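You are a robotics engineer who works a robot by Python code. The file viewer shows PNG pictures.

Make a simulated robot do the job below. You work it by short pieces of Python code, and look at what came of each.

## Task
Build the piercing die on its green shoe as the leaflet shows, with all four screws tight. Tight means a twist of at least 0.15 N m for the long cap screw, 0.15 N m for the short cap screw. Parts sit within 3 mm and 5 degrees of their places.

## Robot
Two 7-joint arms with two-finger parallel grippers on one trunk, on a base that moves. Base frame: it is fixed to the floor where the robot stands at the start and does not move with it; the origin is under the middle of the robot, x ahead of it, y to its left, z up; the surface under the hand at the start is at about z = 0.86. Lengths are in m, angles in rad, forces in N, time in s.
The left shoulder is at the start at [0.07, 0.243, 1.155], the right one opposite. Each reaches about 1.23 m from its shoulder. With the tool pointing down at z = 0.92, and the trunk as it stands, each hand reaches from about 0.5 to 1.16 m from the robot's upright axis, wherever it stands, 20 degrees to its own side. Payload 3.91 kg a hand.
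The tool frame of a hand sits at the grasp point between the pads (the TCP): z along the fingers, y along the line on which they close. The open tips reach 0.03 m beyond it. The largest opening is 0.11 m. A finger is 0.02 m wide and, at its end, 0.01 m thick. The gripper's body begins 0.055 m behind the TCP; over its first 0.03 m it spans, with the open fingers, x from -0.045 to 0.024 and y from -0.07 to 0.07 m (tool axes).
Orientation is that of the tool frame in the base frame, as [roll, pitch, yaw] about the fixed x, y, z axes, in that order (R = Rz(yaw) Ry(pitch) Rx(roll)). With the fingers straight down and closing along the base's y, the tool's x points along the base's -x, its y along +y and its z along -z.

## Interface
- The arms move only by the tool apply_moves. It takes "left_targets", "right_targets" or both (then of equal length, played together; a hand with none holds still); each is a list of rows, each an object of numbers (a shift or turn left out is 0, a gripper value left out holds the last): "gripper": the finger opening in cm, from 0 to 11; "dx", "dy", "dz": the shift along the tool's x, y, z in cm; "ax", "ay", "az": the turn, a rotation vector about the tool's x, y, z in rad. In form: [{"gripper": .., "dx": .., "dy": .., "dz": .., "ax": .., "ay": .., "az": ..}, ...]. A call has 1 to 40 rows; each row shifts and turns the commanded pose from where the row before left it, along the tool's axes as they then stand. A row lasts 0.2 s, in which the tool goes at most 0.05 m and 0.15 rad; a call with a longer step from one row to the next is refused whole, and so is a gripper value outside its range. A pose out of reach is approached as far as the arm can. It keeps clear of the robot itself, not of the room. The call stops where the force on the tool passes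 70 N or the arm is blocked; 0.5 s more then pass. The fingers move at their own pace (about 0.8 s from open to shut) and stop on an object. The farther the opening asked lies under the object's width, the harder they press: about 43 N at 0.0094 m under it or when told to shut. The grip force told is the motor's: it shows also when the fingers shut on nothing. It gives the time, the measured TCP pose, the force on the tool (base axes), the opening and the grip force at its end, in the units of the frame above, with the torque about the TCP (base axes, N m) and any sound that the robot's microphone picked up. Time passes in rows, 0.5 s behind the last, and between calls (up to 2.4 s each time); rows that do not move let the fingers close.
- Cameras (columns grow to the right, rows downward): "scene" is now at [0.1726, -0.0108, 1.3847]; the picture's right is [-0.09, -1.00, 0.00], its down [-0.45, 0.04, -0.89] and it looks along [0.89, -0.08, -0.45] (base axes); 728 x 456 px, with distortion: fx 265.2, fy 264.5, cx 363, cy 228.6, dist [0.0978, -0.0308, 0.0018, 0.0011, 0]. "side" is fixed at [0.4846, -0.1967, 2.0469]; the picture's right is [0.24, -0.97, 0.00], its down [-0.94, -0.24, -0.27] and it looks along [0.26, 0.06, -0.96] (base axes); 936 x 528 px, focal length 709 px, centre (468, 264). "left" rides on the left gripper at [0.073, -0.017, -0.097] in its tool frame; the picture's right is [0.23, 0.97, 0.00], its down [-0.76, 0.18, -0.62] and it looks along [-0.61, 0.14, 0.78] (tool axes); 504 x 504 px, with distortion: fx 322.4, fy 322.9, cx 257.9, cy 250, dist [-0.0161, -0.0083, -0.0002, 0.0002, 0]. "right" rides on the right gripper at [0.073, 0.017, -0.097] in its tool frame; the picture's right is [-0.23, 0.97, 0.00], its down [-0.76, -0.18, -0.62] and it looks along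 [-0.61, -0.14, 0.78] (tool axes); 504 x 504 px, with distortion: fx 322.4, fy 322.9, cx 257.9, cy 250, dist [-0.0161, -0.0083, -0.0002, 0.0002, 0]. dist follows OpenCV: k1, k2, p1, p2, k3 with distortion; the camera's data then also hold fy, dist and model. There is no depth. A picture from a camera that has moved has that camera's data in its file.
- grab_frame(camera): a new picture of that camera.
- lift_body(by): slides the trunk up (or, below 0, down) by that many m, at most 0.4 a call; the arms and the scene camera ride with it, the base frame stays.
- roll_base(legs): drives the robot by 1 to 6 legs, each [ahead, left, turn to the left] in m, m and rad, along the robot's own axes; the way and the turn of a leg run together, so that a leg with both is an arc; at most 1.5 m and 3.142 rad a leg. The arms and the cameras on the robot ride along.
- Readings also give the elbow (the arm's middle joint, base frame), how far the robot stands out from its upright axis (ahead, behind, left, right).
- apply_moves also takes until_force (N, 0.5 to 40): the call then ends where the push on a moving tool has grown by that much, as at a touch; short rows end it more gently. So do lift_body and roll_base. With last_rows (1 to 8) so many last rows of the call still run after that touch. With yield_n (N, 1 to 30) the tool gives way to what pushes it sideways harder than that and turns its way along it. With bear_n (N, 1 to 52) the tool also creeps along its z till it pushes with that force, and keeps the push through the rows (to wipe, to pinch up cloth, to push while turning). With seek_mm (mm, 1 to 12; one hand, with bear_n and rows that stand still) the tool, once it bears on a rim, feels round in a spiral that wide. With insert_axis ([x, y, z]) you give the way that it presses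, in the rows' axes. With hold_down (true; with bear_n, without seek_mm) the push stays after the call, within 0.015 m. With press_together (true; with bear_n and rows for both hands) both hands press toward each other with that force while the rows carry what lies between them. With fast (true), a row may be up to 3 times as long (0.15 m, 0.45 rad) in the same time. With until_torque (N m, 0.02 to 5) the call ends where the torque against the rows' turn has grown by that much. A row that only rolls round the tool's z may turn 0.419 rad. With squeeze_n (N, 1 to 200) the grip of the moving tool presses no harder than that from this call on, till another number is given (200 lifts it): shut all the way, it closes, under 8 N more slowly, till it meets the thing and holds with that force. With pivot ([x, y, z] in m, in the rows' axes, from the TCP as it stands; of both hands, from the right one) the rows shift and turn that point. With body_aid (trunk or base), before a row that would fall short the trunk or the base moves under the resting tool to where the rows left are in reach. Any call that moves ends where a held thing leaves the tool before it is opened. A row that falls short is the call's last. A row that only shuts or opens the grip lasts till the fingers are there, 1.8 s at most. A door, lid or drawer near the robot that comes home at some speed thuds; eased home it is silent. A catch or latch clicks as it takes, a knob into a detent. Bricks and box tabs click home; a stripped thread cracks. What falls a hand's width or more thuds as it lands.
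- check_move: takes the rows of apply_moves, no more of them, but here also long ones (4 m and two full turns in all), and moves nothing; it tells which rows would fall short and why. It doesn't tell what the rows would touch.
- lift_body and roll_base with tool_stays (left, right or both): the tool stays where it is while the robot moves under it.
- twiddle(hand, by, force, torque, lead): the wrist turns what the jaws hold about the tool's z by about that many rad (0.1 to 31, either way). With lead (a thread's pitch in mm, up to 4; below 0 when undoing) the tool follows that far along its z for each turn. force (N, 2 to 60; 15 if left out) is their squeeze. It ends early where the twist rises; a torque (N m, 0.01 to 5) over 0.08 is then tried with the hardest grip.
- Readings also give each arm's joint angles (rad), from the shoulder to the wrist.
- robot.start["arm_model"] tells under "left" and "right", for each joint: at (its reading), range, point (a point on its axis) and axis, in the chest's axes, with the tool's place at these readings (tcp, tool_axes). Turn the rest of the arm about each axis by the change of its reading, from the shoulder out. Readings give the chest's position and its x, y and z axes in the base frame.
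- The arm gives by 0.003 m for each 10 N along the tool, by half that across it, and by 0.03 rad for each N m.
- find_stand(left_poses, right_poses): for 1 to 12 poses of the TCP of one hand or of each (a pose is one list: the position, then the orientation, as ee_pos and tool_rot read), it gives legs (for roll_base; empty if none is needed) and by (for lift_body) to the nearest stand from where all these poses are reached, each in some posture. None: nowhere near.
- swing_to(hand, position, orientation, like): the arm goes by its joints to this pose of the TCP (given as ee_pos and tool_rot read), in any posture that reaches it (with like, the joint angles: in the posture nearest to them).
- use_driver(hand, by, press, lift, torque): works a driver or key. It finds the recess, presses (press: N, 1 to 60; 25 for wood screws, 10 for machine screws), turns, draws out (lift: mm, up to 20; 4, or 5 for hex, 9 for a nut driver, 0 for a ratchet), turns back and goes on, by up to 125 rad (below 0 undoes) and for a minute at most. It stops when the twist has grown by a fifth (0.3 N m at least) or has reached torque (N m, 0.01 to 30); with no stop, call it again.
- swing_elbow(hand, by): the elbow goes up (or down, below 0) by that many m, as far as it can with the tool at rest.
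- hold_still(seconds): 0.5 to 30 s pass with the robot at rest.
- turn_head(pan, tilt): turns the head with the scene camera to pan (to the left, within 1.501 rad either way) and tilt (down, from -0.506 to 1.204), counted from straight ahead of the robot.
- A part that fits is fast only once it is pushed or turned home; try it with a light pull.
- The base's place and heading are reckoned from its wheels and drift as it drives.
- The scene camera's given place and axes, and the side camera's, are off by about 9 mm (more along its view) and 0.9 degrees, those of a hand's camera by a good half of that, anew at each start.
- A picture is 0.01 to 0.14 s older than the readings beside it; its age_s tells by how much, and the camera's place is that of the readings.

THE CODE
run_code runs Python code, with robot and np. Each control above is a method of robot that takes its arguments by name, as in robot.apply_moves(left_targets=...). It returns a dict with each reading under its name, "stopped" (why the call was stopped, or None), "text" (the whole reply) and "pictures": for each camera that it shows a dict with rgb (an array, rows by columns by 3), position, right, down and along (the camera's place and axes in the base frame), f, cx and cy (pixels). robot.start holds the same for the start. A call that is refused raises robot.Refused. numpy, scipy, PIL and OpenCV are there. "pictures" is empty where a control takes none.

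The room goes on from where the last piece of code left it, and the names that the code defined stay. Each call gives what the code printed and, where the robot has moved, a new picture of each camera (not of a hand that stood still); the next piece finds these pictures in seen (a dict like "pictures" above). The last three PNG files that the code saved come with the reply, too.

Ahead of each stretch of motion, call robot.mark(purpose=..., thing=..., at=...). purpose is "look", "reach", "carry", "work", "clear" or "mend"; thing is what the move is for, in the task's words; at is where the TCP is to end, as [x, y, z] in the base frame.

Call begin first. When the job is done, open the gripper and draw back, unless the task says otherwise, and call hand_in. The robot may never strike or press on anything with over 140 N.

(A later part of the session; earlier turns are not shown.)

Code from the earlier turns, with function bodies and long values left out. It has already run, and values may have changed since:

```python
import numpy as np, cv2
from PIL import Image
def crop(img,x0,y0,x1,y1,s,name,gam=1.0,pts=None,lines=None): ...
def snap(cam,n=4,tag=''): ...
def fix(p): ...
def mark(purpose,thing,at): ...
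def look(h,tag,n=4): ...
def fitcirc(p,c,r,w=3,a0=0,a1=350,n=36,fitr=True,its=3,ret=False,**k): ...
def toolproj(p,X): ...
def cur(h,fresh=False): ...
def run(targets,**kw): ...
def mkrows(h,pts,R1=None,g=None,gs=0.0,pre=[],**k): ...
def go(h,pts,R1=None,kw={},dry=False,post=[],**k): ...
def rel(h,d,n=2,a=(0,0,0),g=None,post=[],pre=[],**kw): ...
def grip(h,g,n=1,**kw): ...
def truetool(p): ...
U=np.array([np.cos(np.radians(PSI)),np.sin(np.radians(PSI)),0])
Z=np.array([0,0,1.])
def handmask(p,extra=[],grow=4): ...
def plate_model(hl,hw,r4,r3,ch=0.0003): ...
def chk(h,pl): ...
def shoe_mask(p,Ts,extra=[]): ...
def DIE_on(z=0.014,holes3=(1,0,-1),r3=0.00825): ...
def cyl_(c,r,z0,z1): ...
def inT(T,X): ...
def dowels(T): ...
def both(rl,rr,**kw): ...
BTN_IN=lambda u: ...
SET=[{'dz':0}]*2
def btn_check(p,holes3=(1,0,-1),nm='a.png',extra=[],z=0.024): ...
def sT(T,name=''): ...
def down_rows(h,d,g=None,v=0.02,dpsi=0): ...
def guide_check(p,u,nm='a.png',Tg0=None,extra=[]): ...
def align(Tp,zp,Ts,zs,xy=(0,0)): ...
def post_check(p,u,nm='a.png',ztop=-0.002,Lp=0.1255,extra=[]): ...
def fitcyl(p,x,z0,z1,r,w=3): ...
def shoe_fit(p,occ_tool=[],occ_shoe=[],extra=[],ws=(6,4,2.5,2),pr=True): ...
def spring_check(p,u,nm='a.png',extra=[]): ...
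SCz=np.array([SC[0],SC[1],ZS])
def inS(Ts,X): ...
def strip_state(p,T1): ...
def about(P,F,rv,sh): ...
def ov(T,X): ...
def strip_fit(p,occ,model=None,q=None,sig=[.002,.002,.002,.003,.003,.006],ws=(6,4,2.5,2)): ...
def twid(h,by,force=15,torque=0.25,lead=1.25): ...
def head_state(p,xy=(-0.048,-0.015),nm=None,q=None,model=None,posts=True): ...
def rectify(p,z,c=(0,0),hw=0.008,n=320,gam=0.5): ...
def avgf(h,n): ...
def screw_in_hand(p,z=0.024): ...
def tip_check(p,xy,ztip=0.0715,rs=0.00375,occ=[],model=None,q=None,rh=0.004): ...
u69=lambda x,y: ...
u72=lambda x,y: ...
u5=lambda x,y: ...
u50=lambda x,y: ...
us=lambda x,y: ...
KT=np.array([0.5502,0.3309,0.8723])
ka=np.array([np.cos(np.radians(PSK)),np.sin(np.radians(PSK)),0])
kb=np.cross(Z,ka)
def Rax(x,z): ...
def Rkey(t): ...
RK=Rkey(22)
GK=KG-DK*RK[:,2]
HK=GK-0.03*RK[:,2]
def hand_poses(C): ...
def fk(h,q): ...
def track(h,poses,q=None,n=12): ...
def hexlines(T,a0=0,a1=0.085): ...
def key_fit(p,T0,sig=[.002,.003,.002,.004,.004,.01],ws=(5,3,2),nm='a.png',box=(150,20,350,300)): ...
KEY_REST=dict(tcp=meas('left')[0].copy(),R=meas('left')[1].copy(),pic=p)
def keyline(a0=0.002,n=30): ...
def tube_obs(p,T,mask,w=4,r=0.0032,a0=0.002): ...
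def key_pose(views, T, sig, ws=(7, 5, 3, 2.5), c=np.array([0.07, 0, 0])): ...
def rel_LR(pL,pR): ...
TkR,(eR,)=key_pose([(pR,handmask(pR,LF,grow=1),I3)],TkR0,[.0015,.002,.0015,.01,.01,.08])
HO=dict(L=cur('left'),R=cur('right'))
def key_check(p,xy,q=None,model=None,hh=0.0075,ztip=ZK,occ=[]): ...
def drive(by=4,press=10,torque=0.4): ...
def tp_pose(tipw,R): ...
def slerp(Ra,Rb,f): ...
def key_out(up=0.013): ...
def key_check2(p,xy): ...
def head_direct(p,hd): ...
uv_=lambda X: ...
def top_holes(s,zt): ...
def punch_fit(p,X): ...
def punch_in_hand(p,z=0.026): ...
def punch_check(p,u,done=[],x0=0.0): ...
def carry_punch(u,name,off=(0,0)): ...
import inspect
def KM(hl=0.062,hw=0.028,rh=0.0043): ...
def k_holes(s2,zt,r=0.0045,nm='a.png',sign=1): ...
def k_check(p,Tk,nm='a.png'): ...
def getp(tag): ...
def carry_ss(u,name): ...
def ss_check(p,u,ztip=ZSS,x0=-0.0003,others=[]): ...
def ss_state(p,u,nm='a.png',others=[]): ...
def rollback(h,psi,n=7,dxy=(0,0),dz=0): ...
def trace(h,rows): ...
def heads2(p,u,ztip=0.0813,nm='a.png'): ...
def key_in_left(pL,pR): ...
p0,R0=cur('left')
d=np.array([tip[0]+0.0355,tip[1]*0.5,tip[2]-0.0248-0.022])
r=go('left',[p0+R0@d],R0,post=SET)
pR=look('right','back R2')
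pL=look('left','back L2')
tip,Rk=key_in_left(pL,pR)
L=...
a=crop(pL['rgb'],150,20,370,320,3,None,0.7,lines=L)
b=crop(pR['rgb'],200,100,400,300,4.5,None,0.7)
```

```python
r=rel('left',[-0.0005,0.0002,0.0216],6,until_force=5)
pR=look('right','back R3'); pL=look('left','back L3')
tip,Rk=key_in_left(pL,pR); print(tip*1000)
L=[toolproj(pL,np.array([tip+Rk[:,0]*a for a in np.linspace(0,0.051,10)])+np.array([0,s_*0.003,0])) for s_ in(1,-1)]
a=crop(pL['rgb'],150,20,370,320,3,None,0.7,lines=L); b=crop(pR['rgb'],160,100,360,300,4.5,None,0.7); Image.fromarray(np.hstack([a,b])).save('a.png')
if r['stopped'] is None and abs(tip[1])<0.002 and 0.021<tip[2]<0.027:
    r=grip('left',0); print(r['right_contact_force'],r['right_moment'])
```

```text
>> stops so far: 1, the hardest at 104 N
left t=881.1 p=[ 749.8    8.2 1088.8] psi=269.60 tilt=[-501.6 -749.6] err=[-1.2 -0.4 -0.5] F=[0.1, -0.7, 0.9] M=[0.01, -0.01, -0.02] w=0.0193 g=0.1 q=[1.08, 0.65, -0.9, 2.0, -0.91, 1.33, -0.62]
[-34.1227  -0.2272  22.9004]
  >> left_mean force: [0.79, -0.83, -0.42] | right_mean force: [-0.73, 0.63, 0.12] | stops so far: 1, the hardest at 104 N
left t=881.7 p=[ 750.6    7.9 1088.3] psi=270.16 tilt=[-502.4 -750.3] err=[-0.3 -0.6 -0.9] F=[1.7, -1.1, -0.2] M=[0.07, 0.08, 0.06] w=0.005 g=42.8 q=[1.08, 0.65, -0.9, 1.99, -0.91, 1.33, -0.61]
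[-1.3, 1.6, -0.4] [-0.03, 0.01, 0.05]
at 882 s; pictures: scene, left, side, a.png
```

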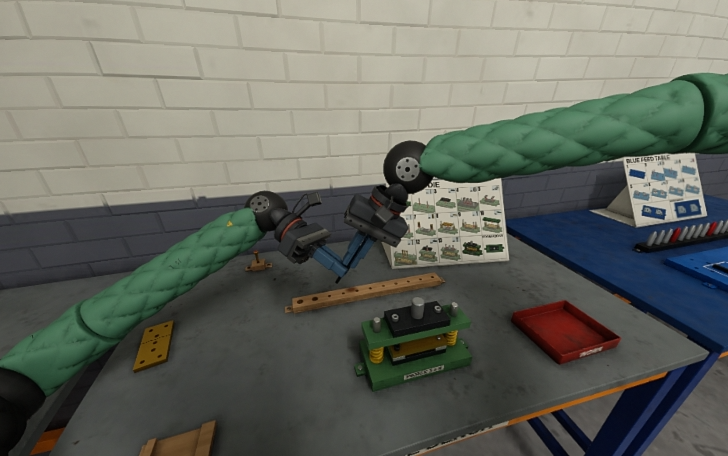

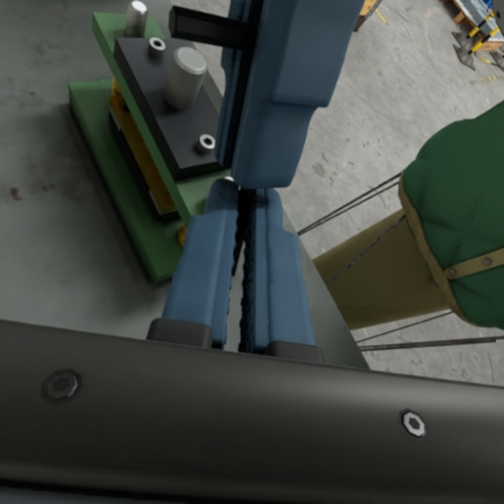

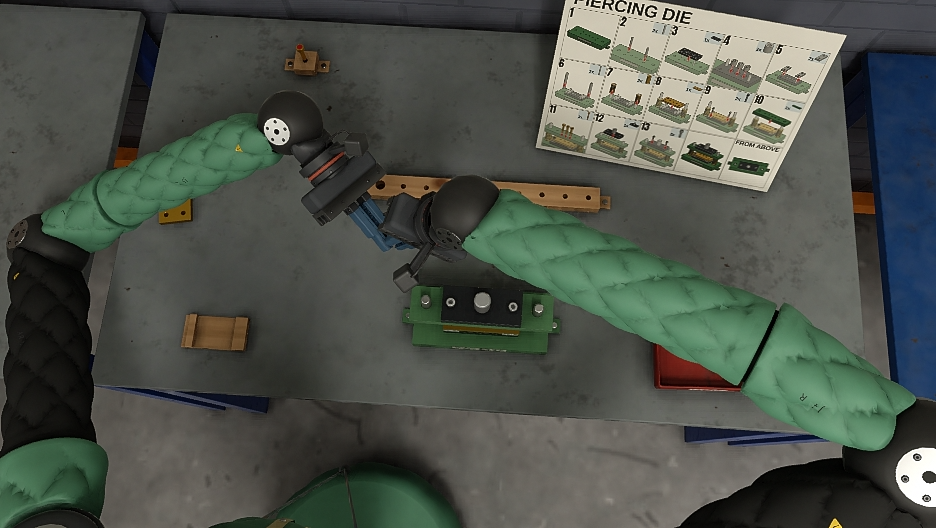

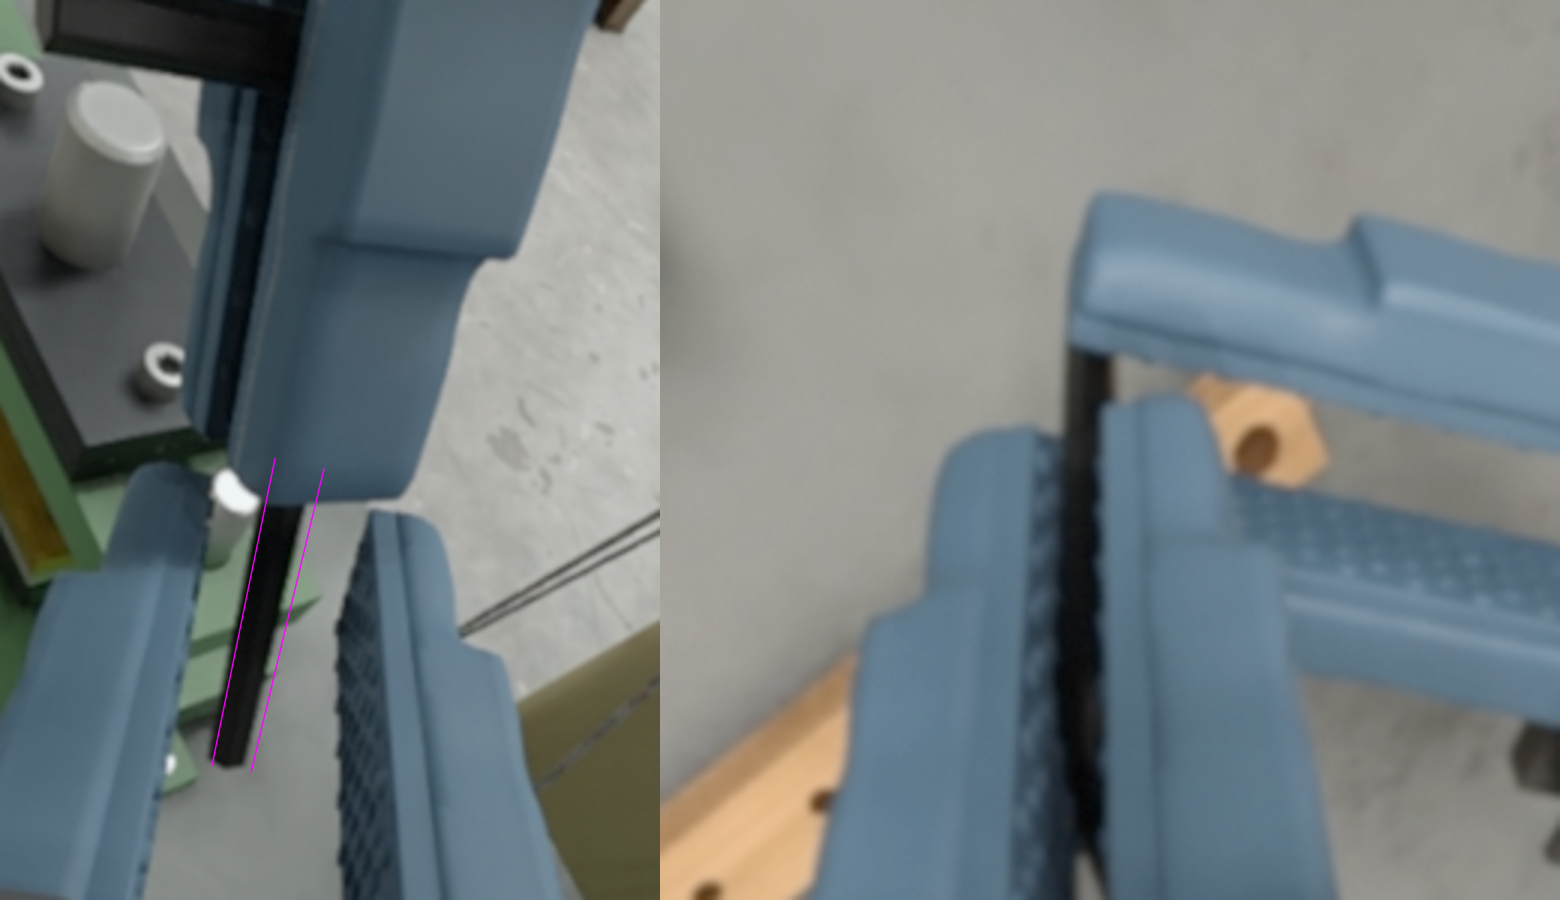

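```python
PARK_R=np.array([0.72,-0.42,1.15])
mark('clear','hex key',PARK_R)
grip('right',2.2)
p0,R0=cur('right')
r=go('right',[p0-0.085*R0[:,2],PARK_R],190,rad=0.025,rs=(0.3,1.0),post=SET)
pL=look('left','key in left again')
T0=(np.array([-0.0345,0,0.0235]),Rk)
Tk_,E=key_pose([(pL,handmask(pL,[],2),(np.zeros(3),np.eye(3)))],T0,[.002,.0005,.001,.1,.02,.01]); print(Tk_)
print('roll',np.degrees(np.arctan2(-Tk_[1][2,1],-Tk_[1][1,1])))
crop(pL['rgb'],150,0,370,320,3,'a.png',0.7,pts=E[0])
s2=fix(snap('side',8)); crop(s2['rgb'],165,295,265,370,10,'b.png',0.8)
print(KT,ka,kb,GK,HK,RK)
```

```text
>> left_mean force: [1.09, -0.15, -0.2] | right_mean force: [-0.66, 0.51, 0.12] | stops so far: 1, the hardest at 104 N
right t=882.3 p=[ 739.   -32.4 1118.6] psi=177.50 tilt=[  2.2 498.2] err=[-0.2 -0.7 -0.8] F=[0.5, -0.3, -0.2] M=[-0.01, -0.05, -0.04] w=0.0224 g=0.0 q=[-0.93, 2.38, 1.14, 2.19, 2.14, -0.85, 1.25]
  >> left_mean force: [0.14, 0.03, -0.33] | right_mean force: [-0.07, -0.28, 0.28] | stops so far: 1, the hardest at 104 N
right t=886.0 p=[ 722.4 -421.9 1148.7] psi=189.90 tilt=[4.9 5.4] err=[ 2.4 -1.9 -1.3] F=[-0.1, 0.7, -0.2] M=[-0.01, 0.0, 0.01] w=0.0224 g=0.1 q=[-0.71, 1.84, 1.02, 2.15, 1.9, -1.68, 0.64]
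key fit n [28] med 0.13 dx [ -0.6   0.7  -0.5 -98.5   1.2   6. ]
(array([-0.0351,  0.0003,  0.0231]), array([[ 1.    ,  0.0025,  0.0026],
       [ 0.0013, -0.9252,  0.3794],
       [ 0.0033, -0.3794, -0.9252]]))
roll 22.298012600665718
[0.5502 0.3309 0.8723] [ 0.1201 -0.9928  0.    ] [ 0.9928  0.1201 -0.    ] [0.5641 0.2973 0.8964] [0.5752 0.2987 0.9242] [[ 0.1201 -0.9205 -0.3719]
 [-0.9928 -0.1114 -0.045 ]
 [ 0.      0.3746 -0.9272]]
at 886 s; pictures: scene, right, side, a.png, b.png
```

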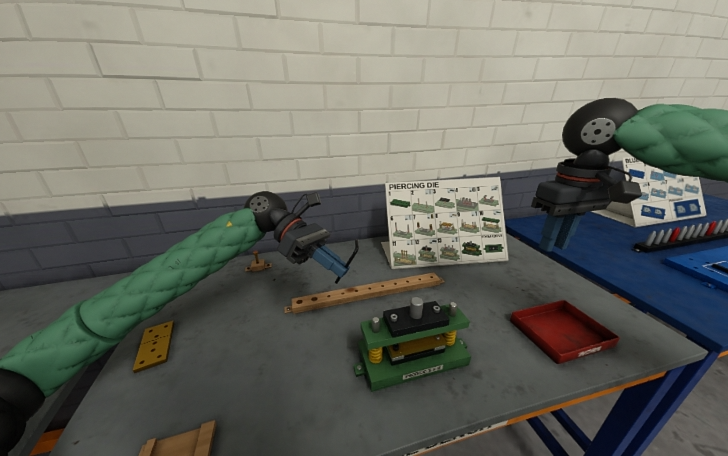

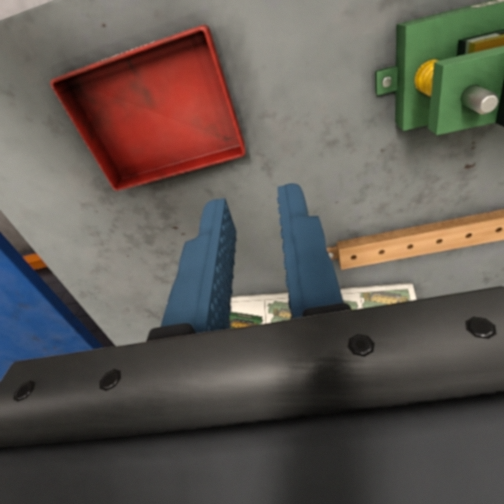

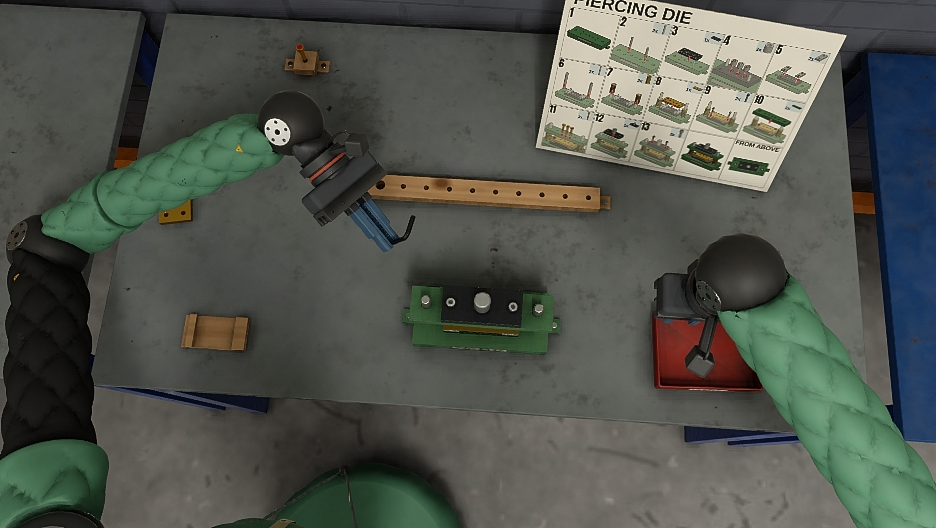

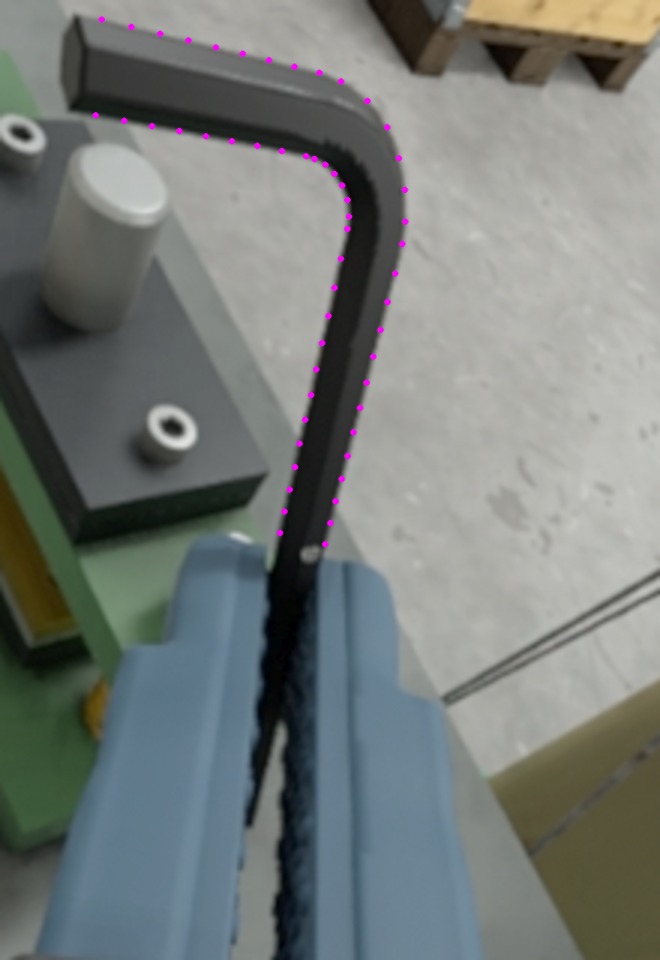

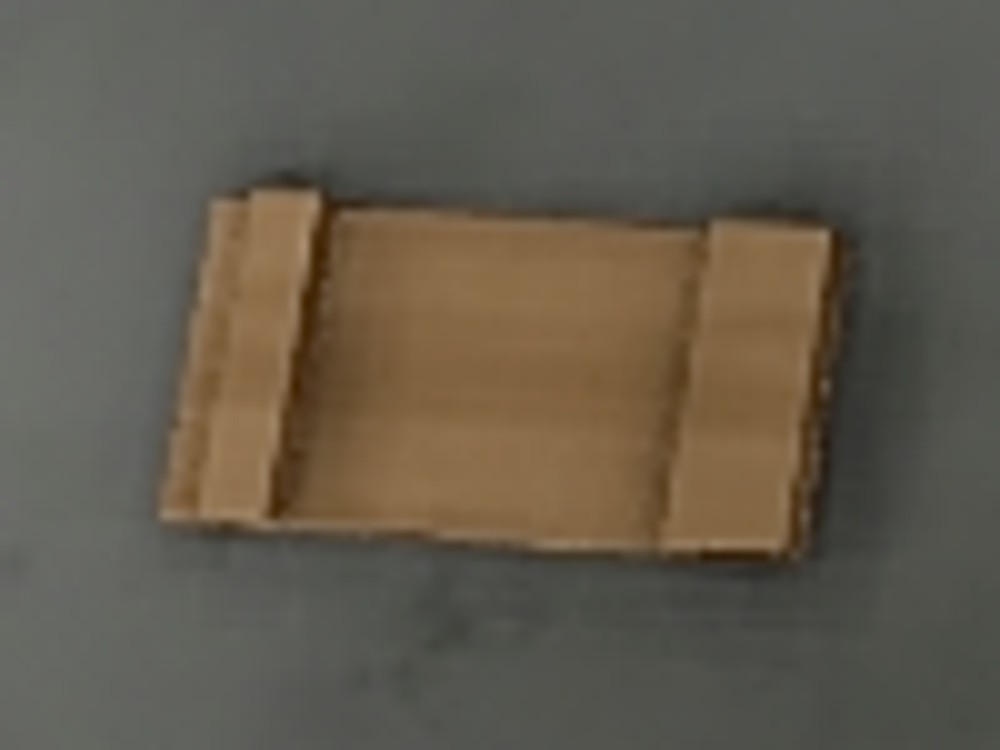

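```python
GK2=KEY_REST['tcp']+KEY_REST['R']@np.array([0.0007,0,0.0017]); RK2=KEY_REST['R']
T=GK2+0.016*Z
pts=[np.array([T[0]+0.015,T[1],1.0]),T]
rows=mkrows('left',pts,RK2,rad=0.06,rs=(0,0.75)); print(len(rows)); t=robot.check_move(left_targets=rows)['text']; print(t[:400])
for i,(a,R) in enumerate(trace('left',rows)): print(i,np.round(a,3),np.round(R[:,2],2))
if 'short' not in t:
    mark('carry','hex key',GK2)
    r=go('left',pts,RK2,rad=0.06,rs=(0,0.75),post=SET)
    pL=look('left','key over rest')
    a=crop(pL['rgb'],100,0,400,340,2.5,None,0.7); b=crop(KEY_REST['pic']['rgb'],100,0,400,340,2.5,None,0.7); Image.fromarray(np.hstack([a,b])).save('a.png')
```

```text
13
every row is in reach
0 [0.746 0.016 1.087] [-0.5  -0.74 -0.45]
1 [0.733 0.038 1.08 ] [-0.49 -0.72 -0.5 ]
2 [0.713 0.071 1.07 ] [-0.47 -0.66 -0.59]
3 [0.695 0.102 1.06 ] [-0.45 -0.59 -0.68]
4 [0.678 0.131 1.051] [-0.43 -0.5  -0.75]
5 [0.661 0.159 1.042] [-0.41 -0.4  -0.82]
6 [0.644 0.188 1.033] [-0.4  -0.3  -0.87]
7 [0.625 0.22  1.023] [-0.38 -0.19 -0.9 ]
8 [0.603 0.256 1.011] [-0.37 -0.08 -0.92]
9 [0.583 0.285 0.985] [-0.37 -0.05 -0.93]
10 [0.571 0.295 0.946] [-0.37 -0.05 -0.93]
11 [0.567 0.295 0.92 ] [-0.37 -0.05 -0.93]
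12 [0.565 0.295 0.912] [-0.37 -0.05 -0.93]
  >> left_mean force: [-0.05, -0.04, 0.11] | right_mean force: [0.11, -0.07, 0.38] | stops so far: 1, the hardest at 104 N
left t=889.4 p=[567.  294.1 912.6] psi=276.92 tilt=[-374.   -50.6] err=[ 1.9 -0.8  1. ] F=[-0.3, -0.5, -1.1] M=[-0.02, -0.02, 0.0] w=0.0049 g=42.7 q=[1.09, 1.26, -1.2, 2.45, -1.36, 1.72, -0.26]
at 889 s; pictures: scene, left, side, a.png
```

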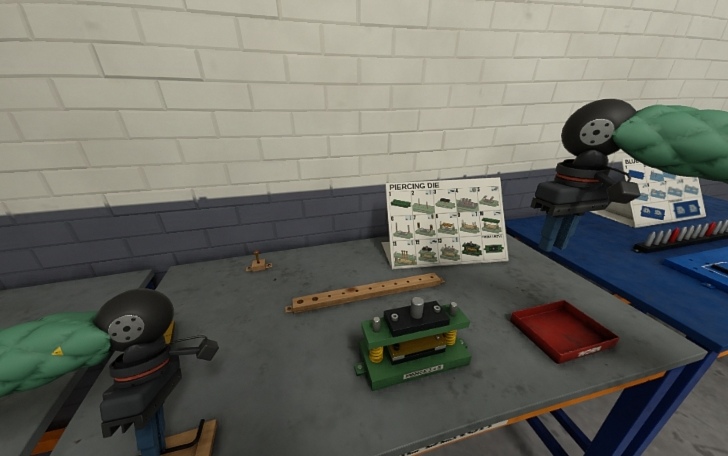

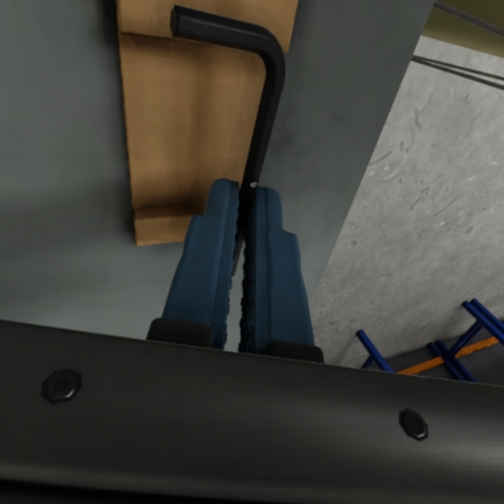

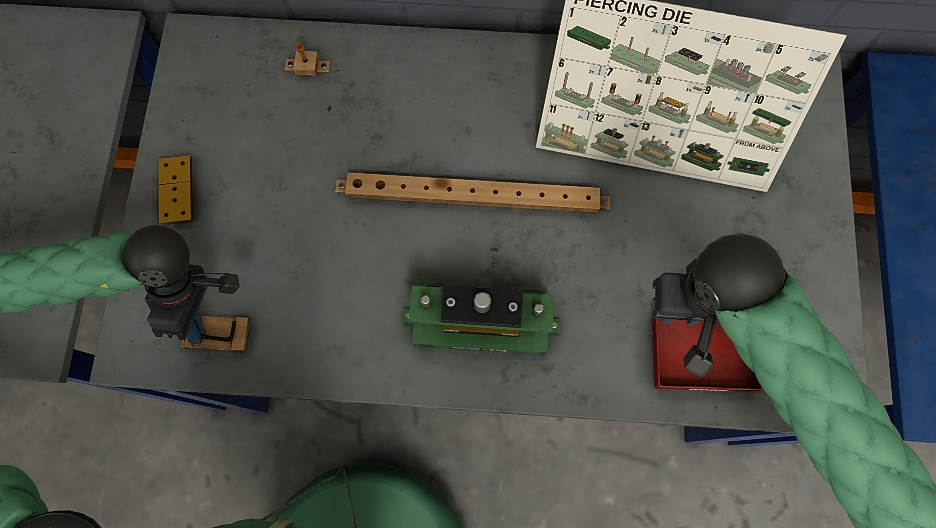

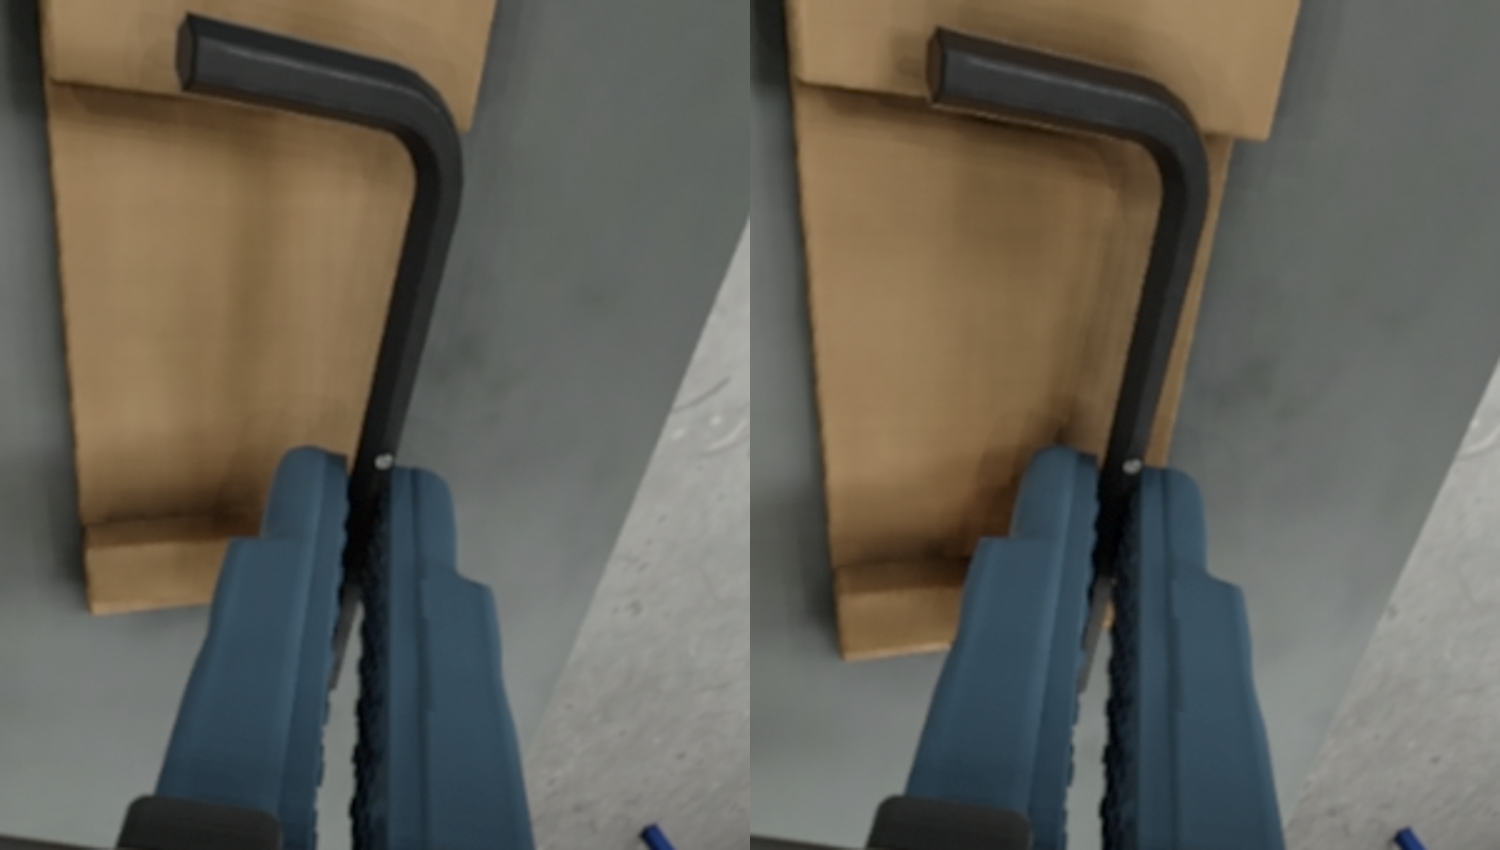

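```python
R0=cur('left')[1]; d1=R0.T@(0.002*ka+0.001*kb-0.006*Z); d2=R0.T@(-0.0115*Z)
rows=[dict(dx=d1[0]*50,dy=d1[1]*50,dz=d1[2]*50)]*2+[dict(dx=d2[0]*100/8,dy=d2[1]*100/8,dz=d2[2]*100/8)]*8
r=run({'left':rows},until_force=2.5)
pL=look('left','key on rest'); t,R=truetool(pL); print('key axis z',(t+R@np.array([0,0,0.0231]))[2])
a=crop(pL['rgb'],100,0,400,340,2.5,None,0.7); b=crop(KEY_REST['pic']['rgb'],100,0,400,340,2.5,None,0.7); Image.fromarray(np.hstack([a,b])).save('a.png')
```

```text
>> stops so far: 1, the hardest at 104 N | stopped in row 10 (left hand): the force on the tool changed by as much as was asked; the commanded pose now lies on the row's line, as far along as the tool got
left t=892.0 p=[566.2 292.8 896.7] psi=276.98 tilt=[-374.3  -49.2] err=[-0.9  0.1  2.3] F=[-0.6, -0.1, 0.3] M=[-0.02, -0.01, -0.01] w=0.0049 g=43.0 q=[1.06, 1.25, -1.21, 2.44, -1.4, 1.71, -0.26]
key axis z 0.8753414901038543
at 892 s; pictures: scene, left, side, a.png
```

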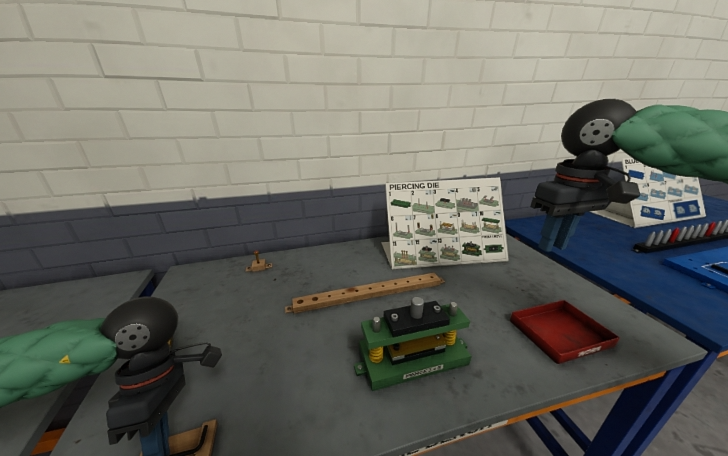

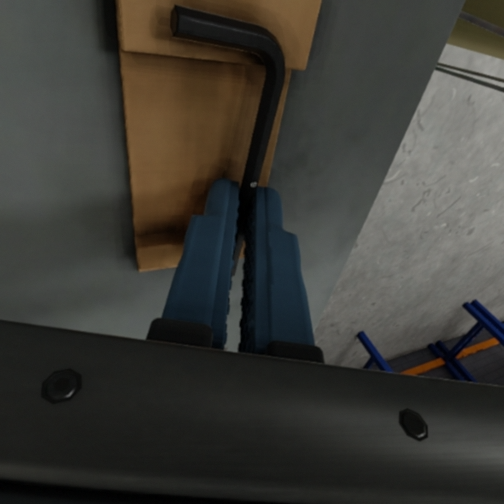

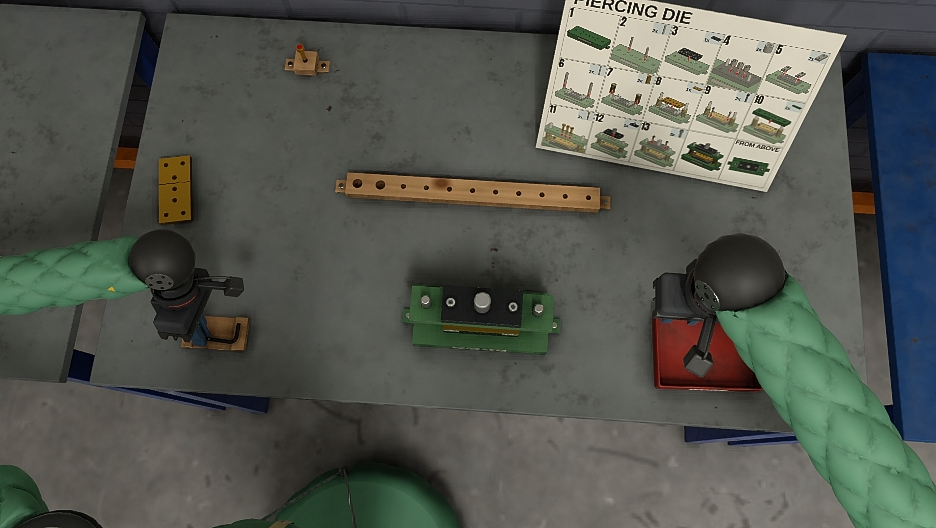

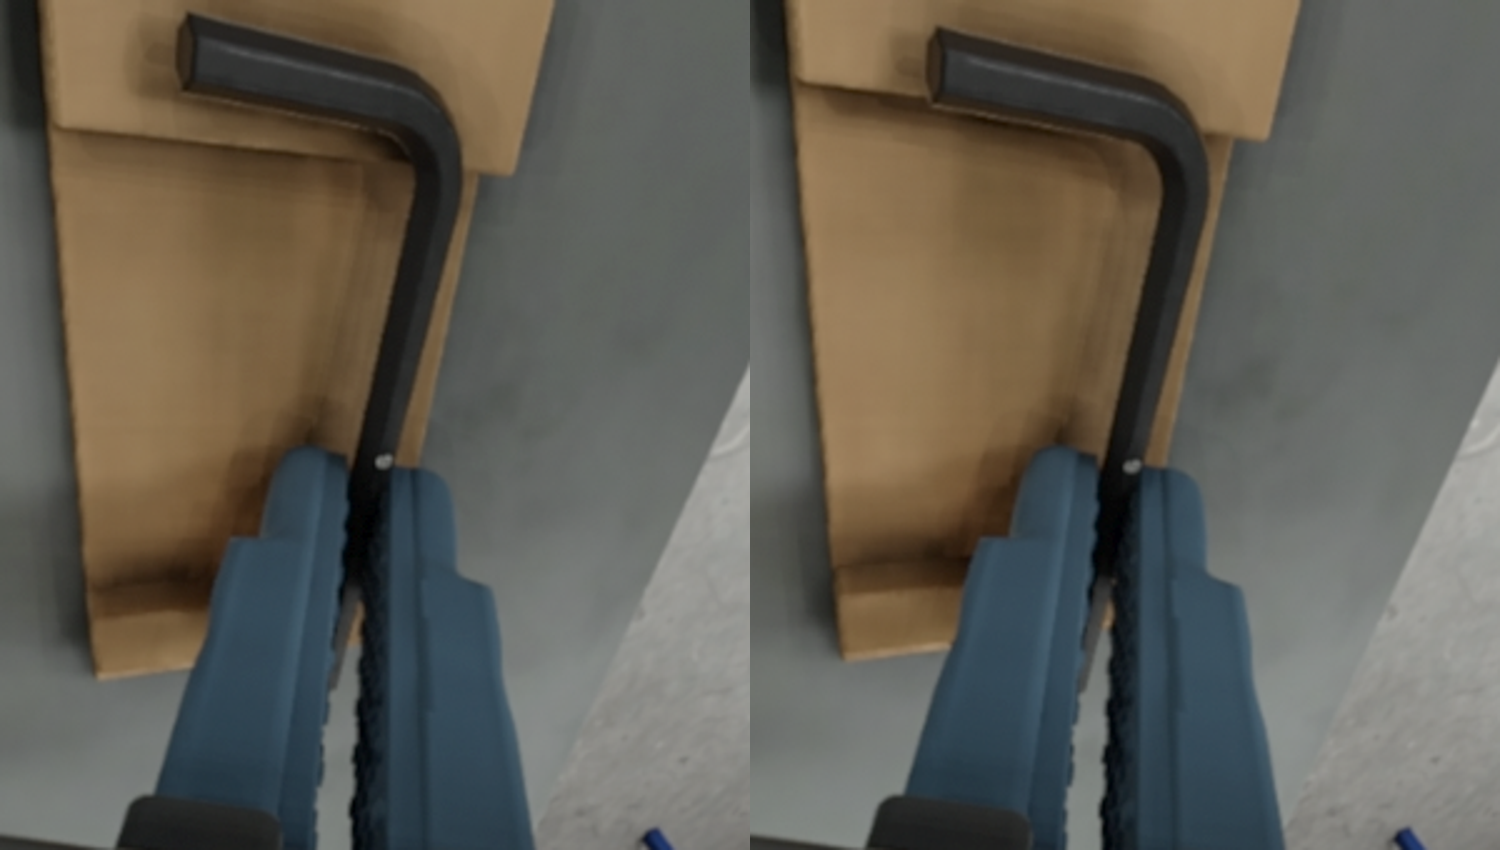

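```python
p0,R0=cur('left'); PARK_L=np.array([0.66,0.31,1.10])
mark('clear','hex key',PARK_L)
grip('left',1.2)
pL=look('left','key released'); a=crop(pL['rgb'],100,0,400,340,2.5,None,0.7)
p0,R0=cur('left')
r=go('left',[p0-0.07*R0[:,2],PARK_L],R0,rad=0.03,g=4.0,gs=0.35,post=SET)
pL=look('left','key left on rest'); b=crop(pL['rgb'],100,0,400,340,2.5,None,0.7); Image.fromarray(np.hstack([a,b])).save('a.png')
```

```text
>> left_mean force: [-0.37, -0.06, 0.38] | right_mean force: [-0.12, -0.04, -0.03] | stops so far: 1, the hardest at 104 N
left t=892.8 p=[567.3 294.5 896.1] psi=276.94 tilt=[-367.2  -49.5] err=[-0.5  1.7  0. ] F=[-0.3, 0.7, -0.4] M=[0.0, 0.05, 0.01] w=0.0122 g=0.0 q=[1.06, 1.25, -1.21, 2.44, -1.4, 1.7, -0.26]
  >> left_mean force: [-0.05, 0.02, -0.06] | right_mean force: [0.02, 0.03, 0.05] | stops so far: 1, the hardest at 104 N
left t=895.8 p=[ 659.7  311.1 1099.5] psi=276.94 tilt=[-366.7  -48.9] err=[-0.3  1.1 -0.5] F=[-0.7, -0.2, 0.3] M=[0.01, -0.02, -0.03] w=0.0401 g=0.0 q=[1.48, 1.16, -1.16, 2.22, -1.02, 1.96, -0.25]
at 896 s; pictures: scene, left, side, a.png
```

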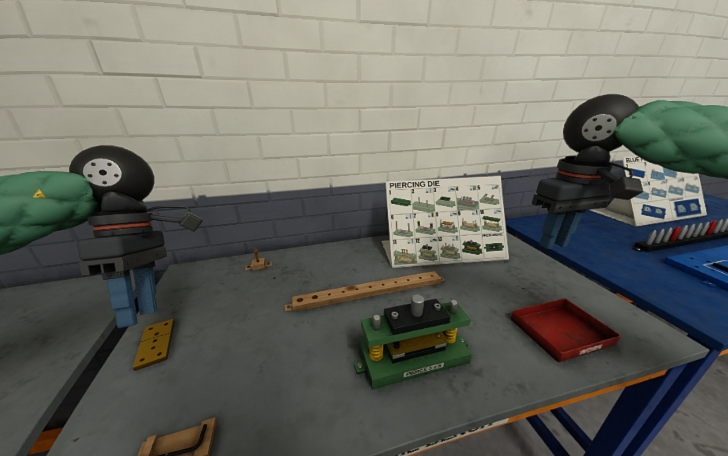

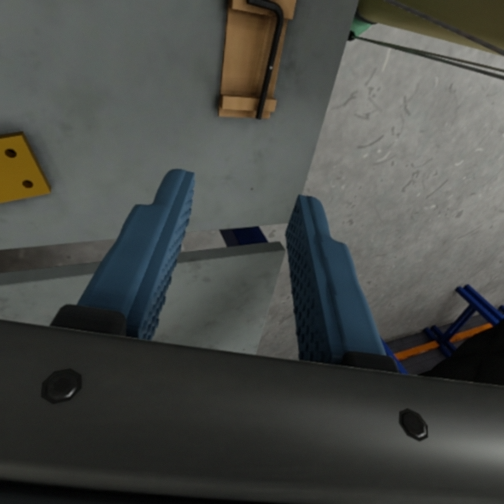

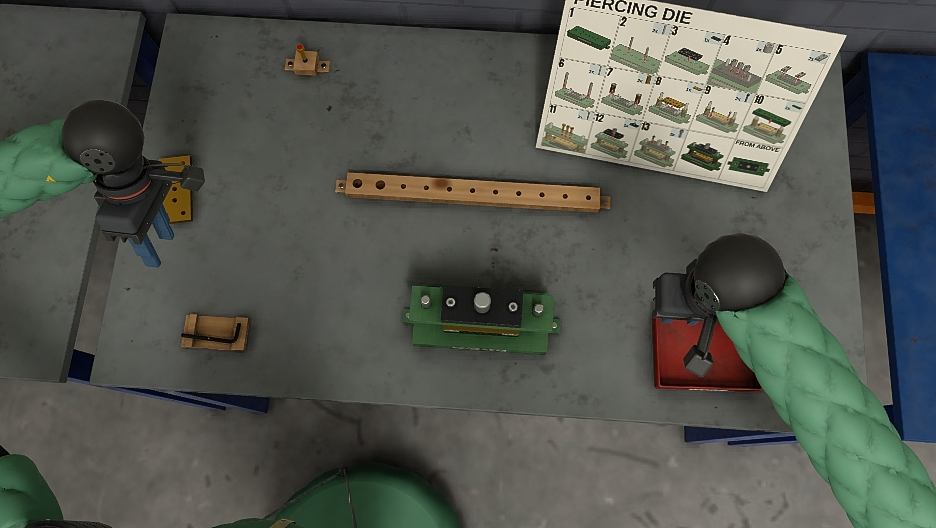

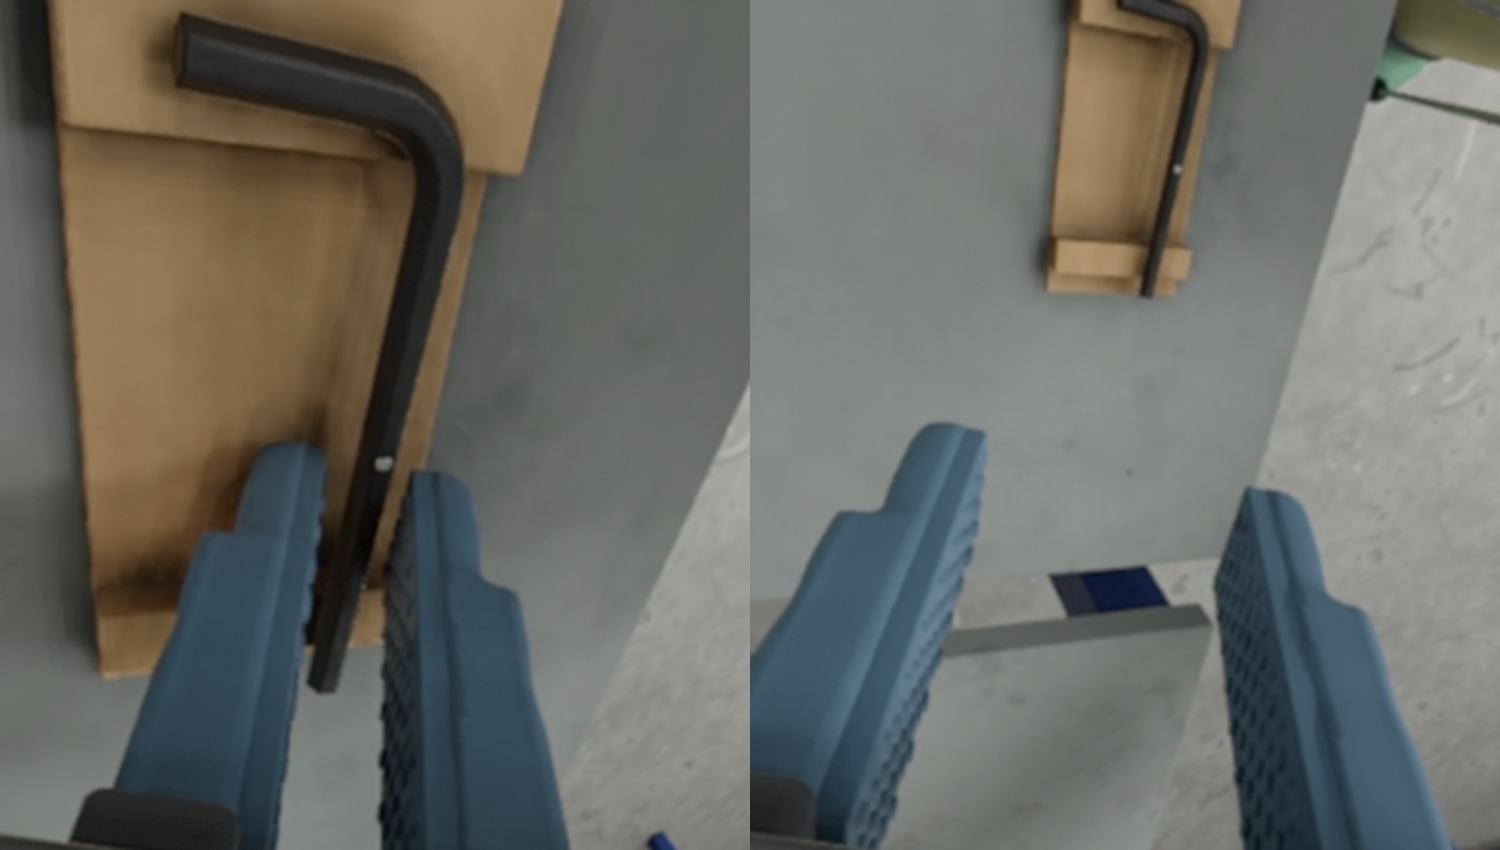

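```python
s2=fix(snap('side',8)); sc=snap('scene',8)
a=crop(sc['rgb'],345,285,485,400,9,None,0.7); Image.fromarray(a).save('a.png')
st=robot.start['pictures']['side']['rgb']
Image.fromarray(np.vstack([np.asarray(st).astype('uint8'),np.clip(s2['rgb'],0,255).astype('uint8')])).save('b.png')
s3=dict(s2,rgb=s2['rgb'])
for nm,u,z,r_ in(('left screw',-0.048,0.1035,0.0064),('right screw',0.048,0.1035,0.0064),('shank',0,0.132,0.012),('left post',-0.087,0.104,0.007),('right post',0.087,0.104,0.007)):
    c,rr_,e=fitcirc(s3,SCz+u*U+z*Z,r_,w=1.8,sign=-1); print(nm,uv_(c),round(rr_*2000,1),round(e,2))
crop(s2['rgb'],395,270,570,365,8,'c.png',0.7)
```

```text
left screw [-48.44   1.23 103.5 ] 13.3 0.1
right screw [ 47.49   0.24 103.5 ] 13.3 0.13
shank [  0.2    0.65 132.  ] 24.6 0.54
left post [-87.38   1.99 104.  ] 12.8 0.21
right post [ 86.84   0.1  104.  ] 12.9 0.23
at 896 s; pictures: a.png, b.png, c.png
```

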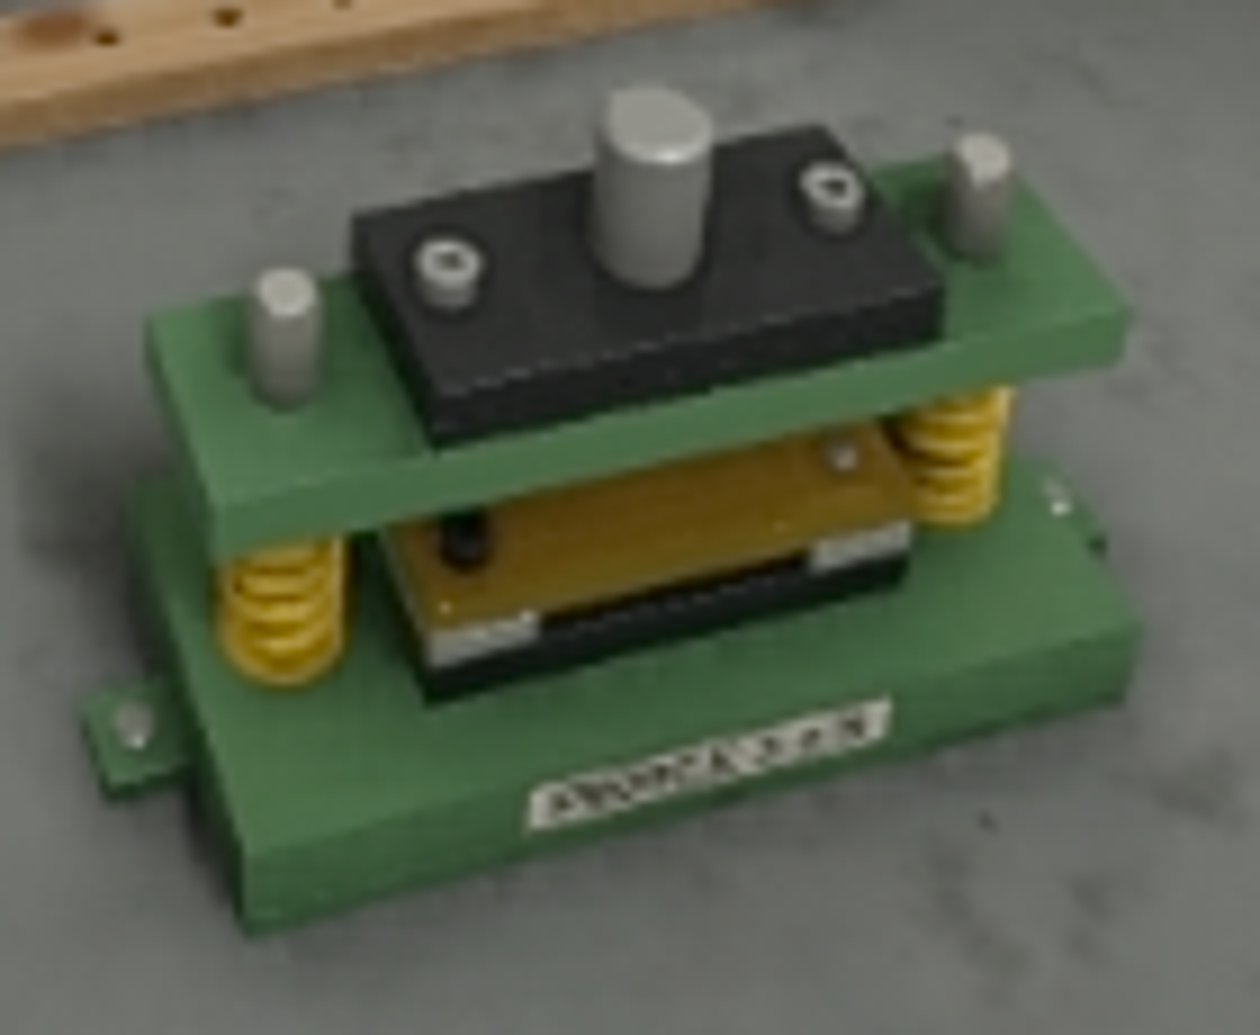

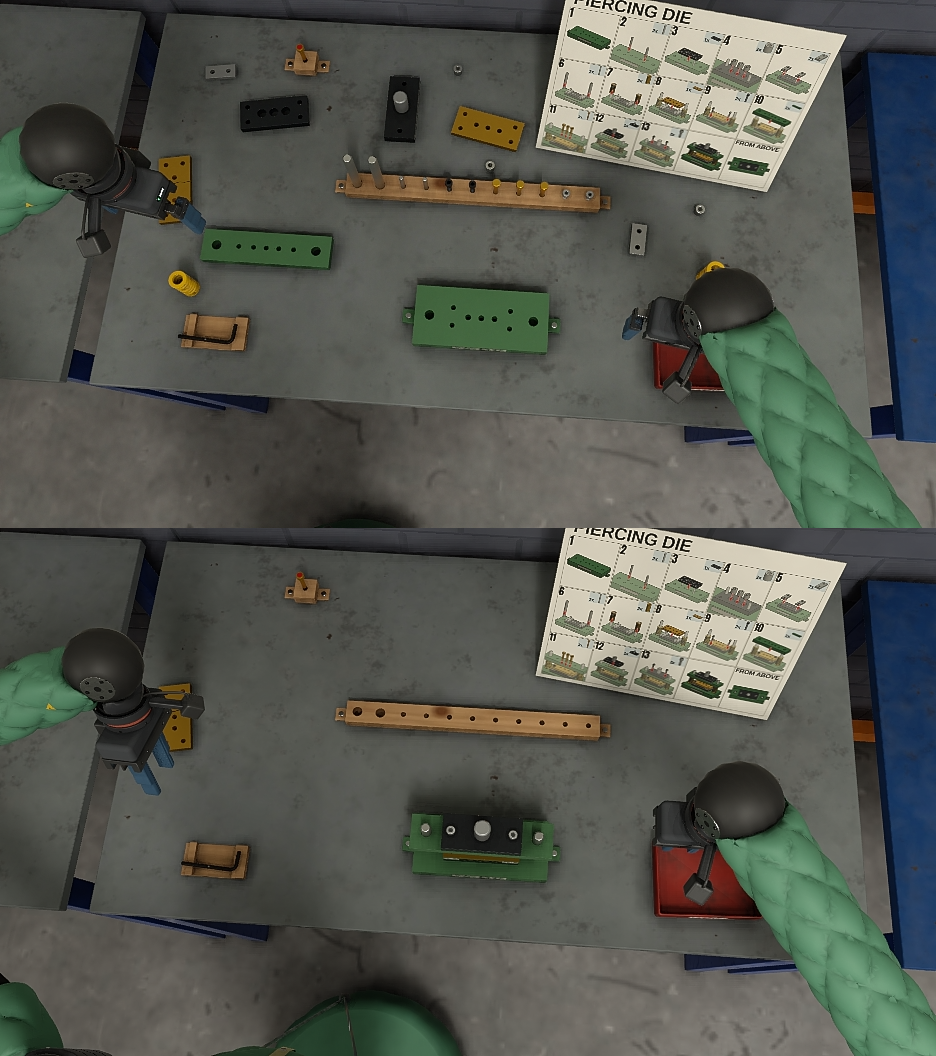

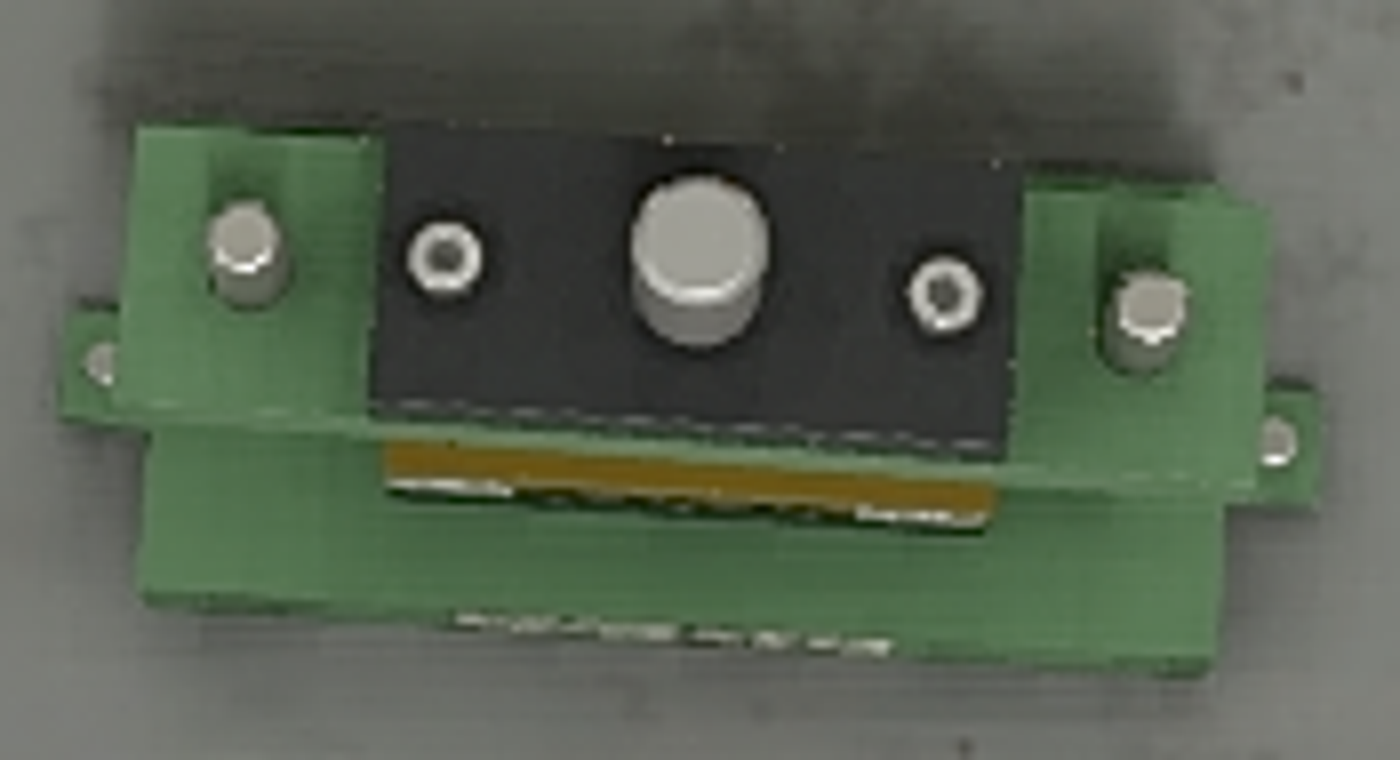

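Request:
hand_in()

```text
Handed in.
```

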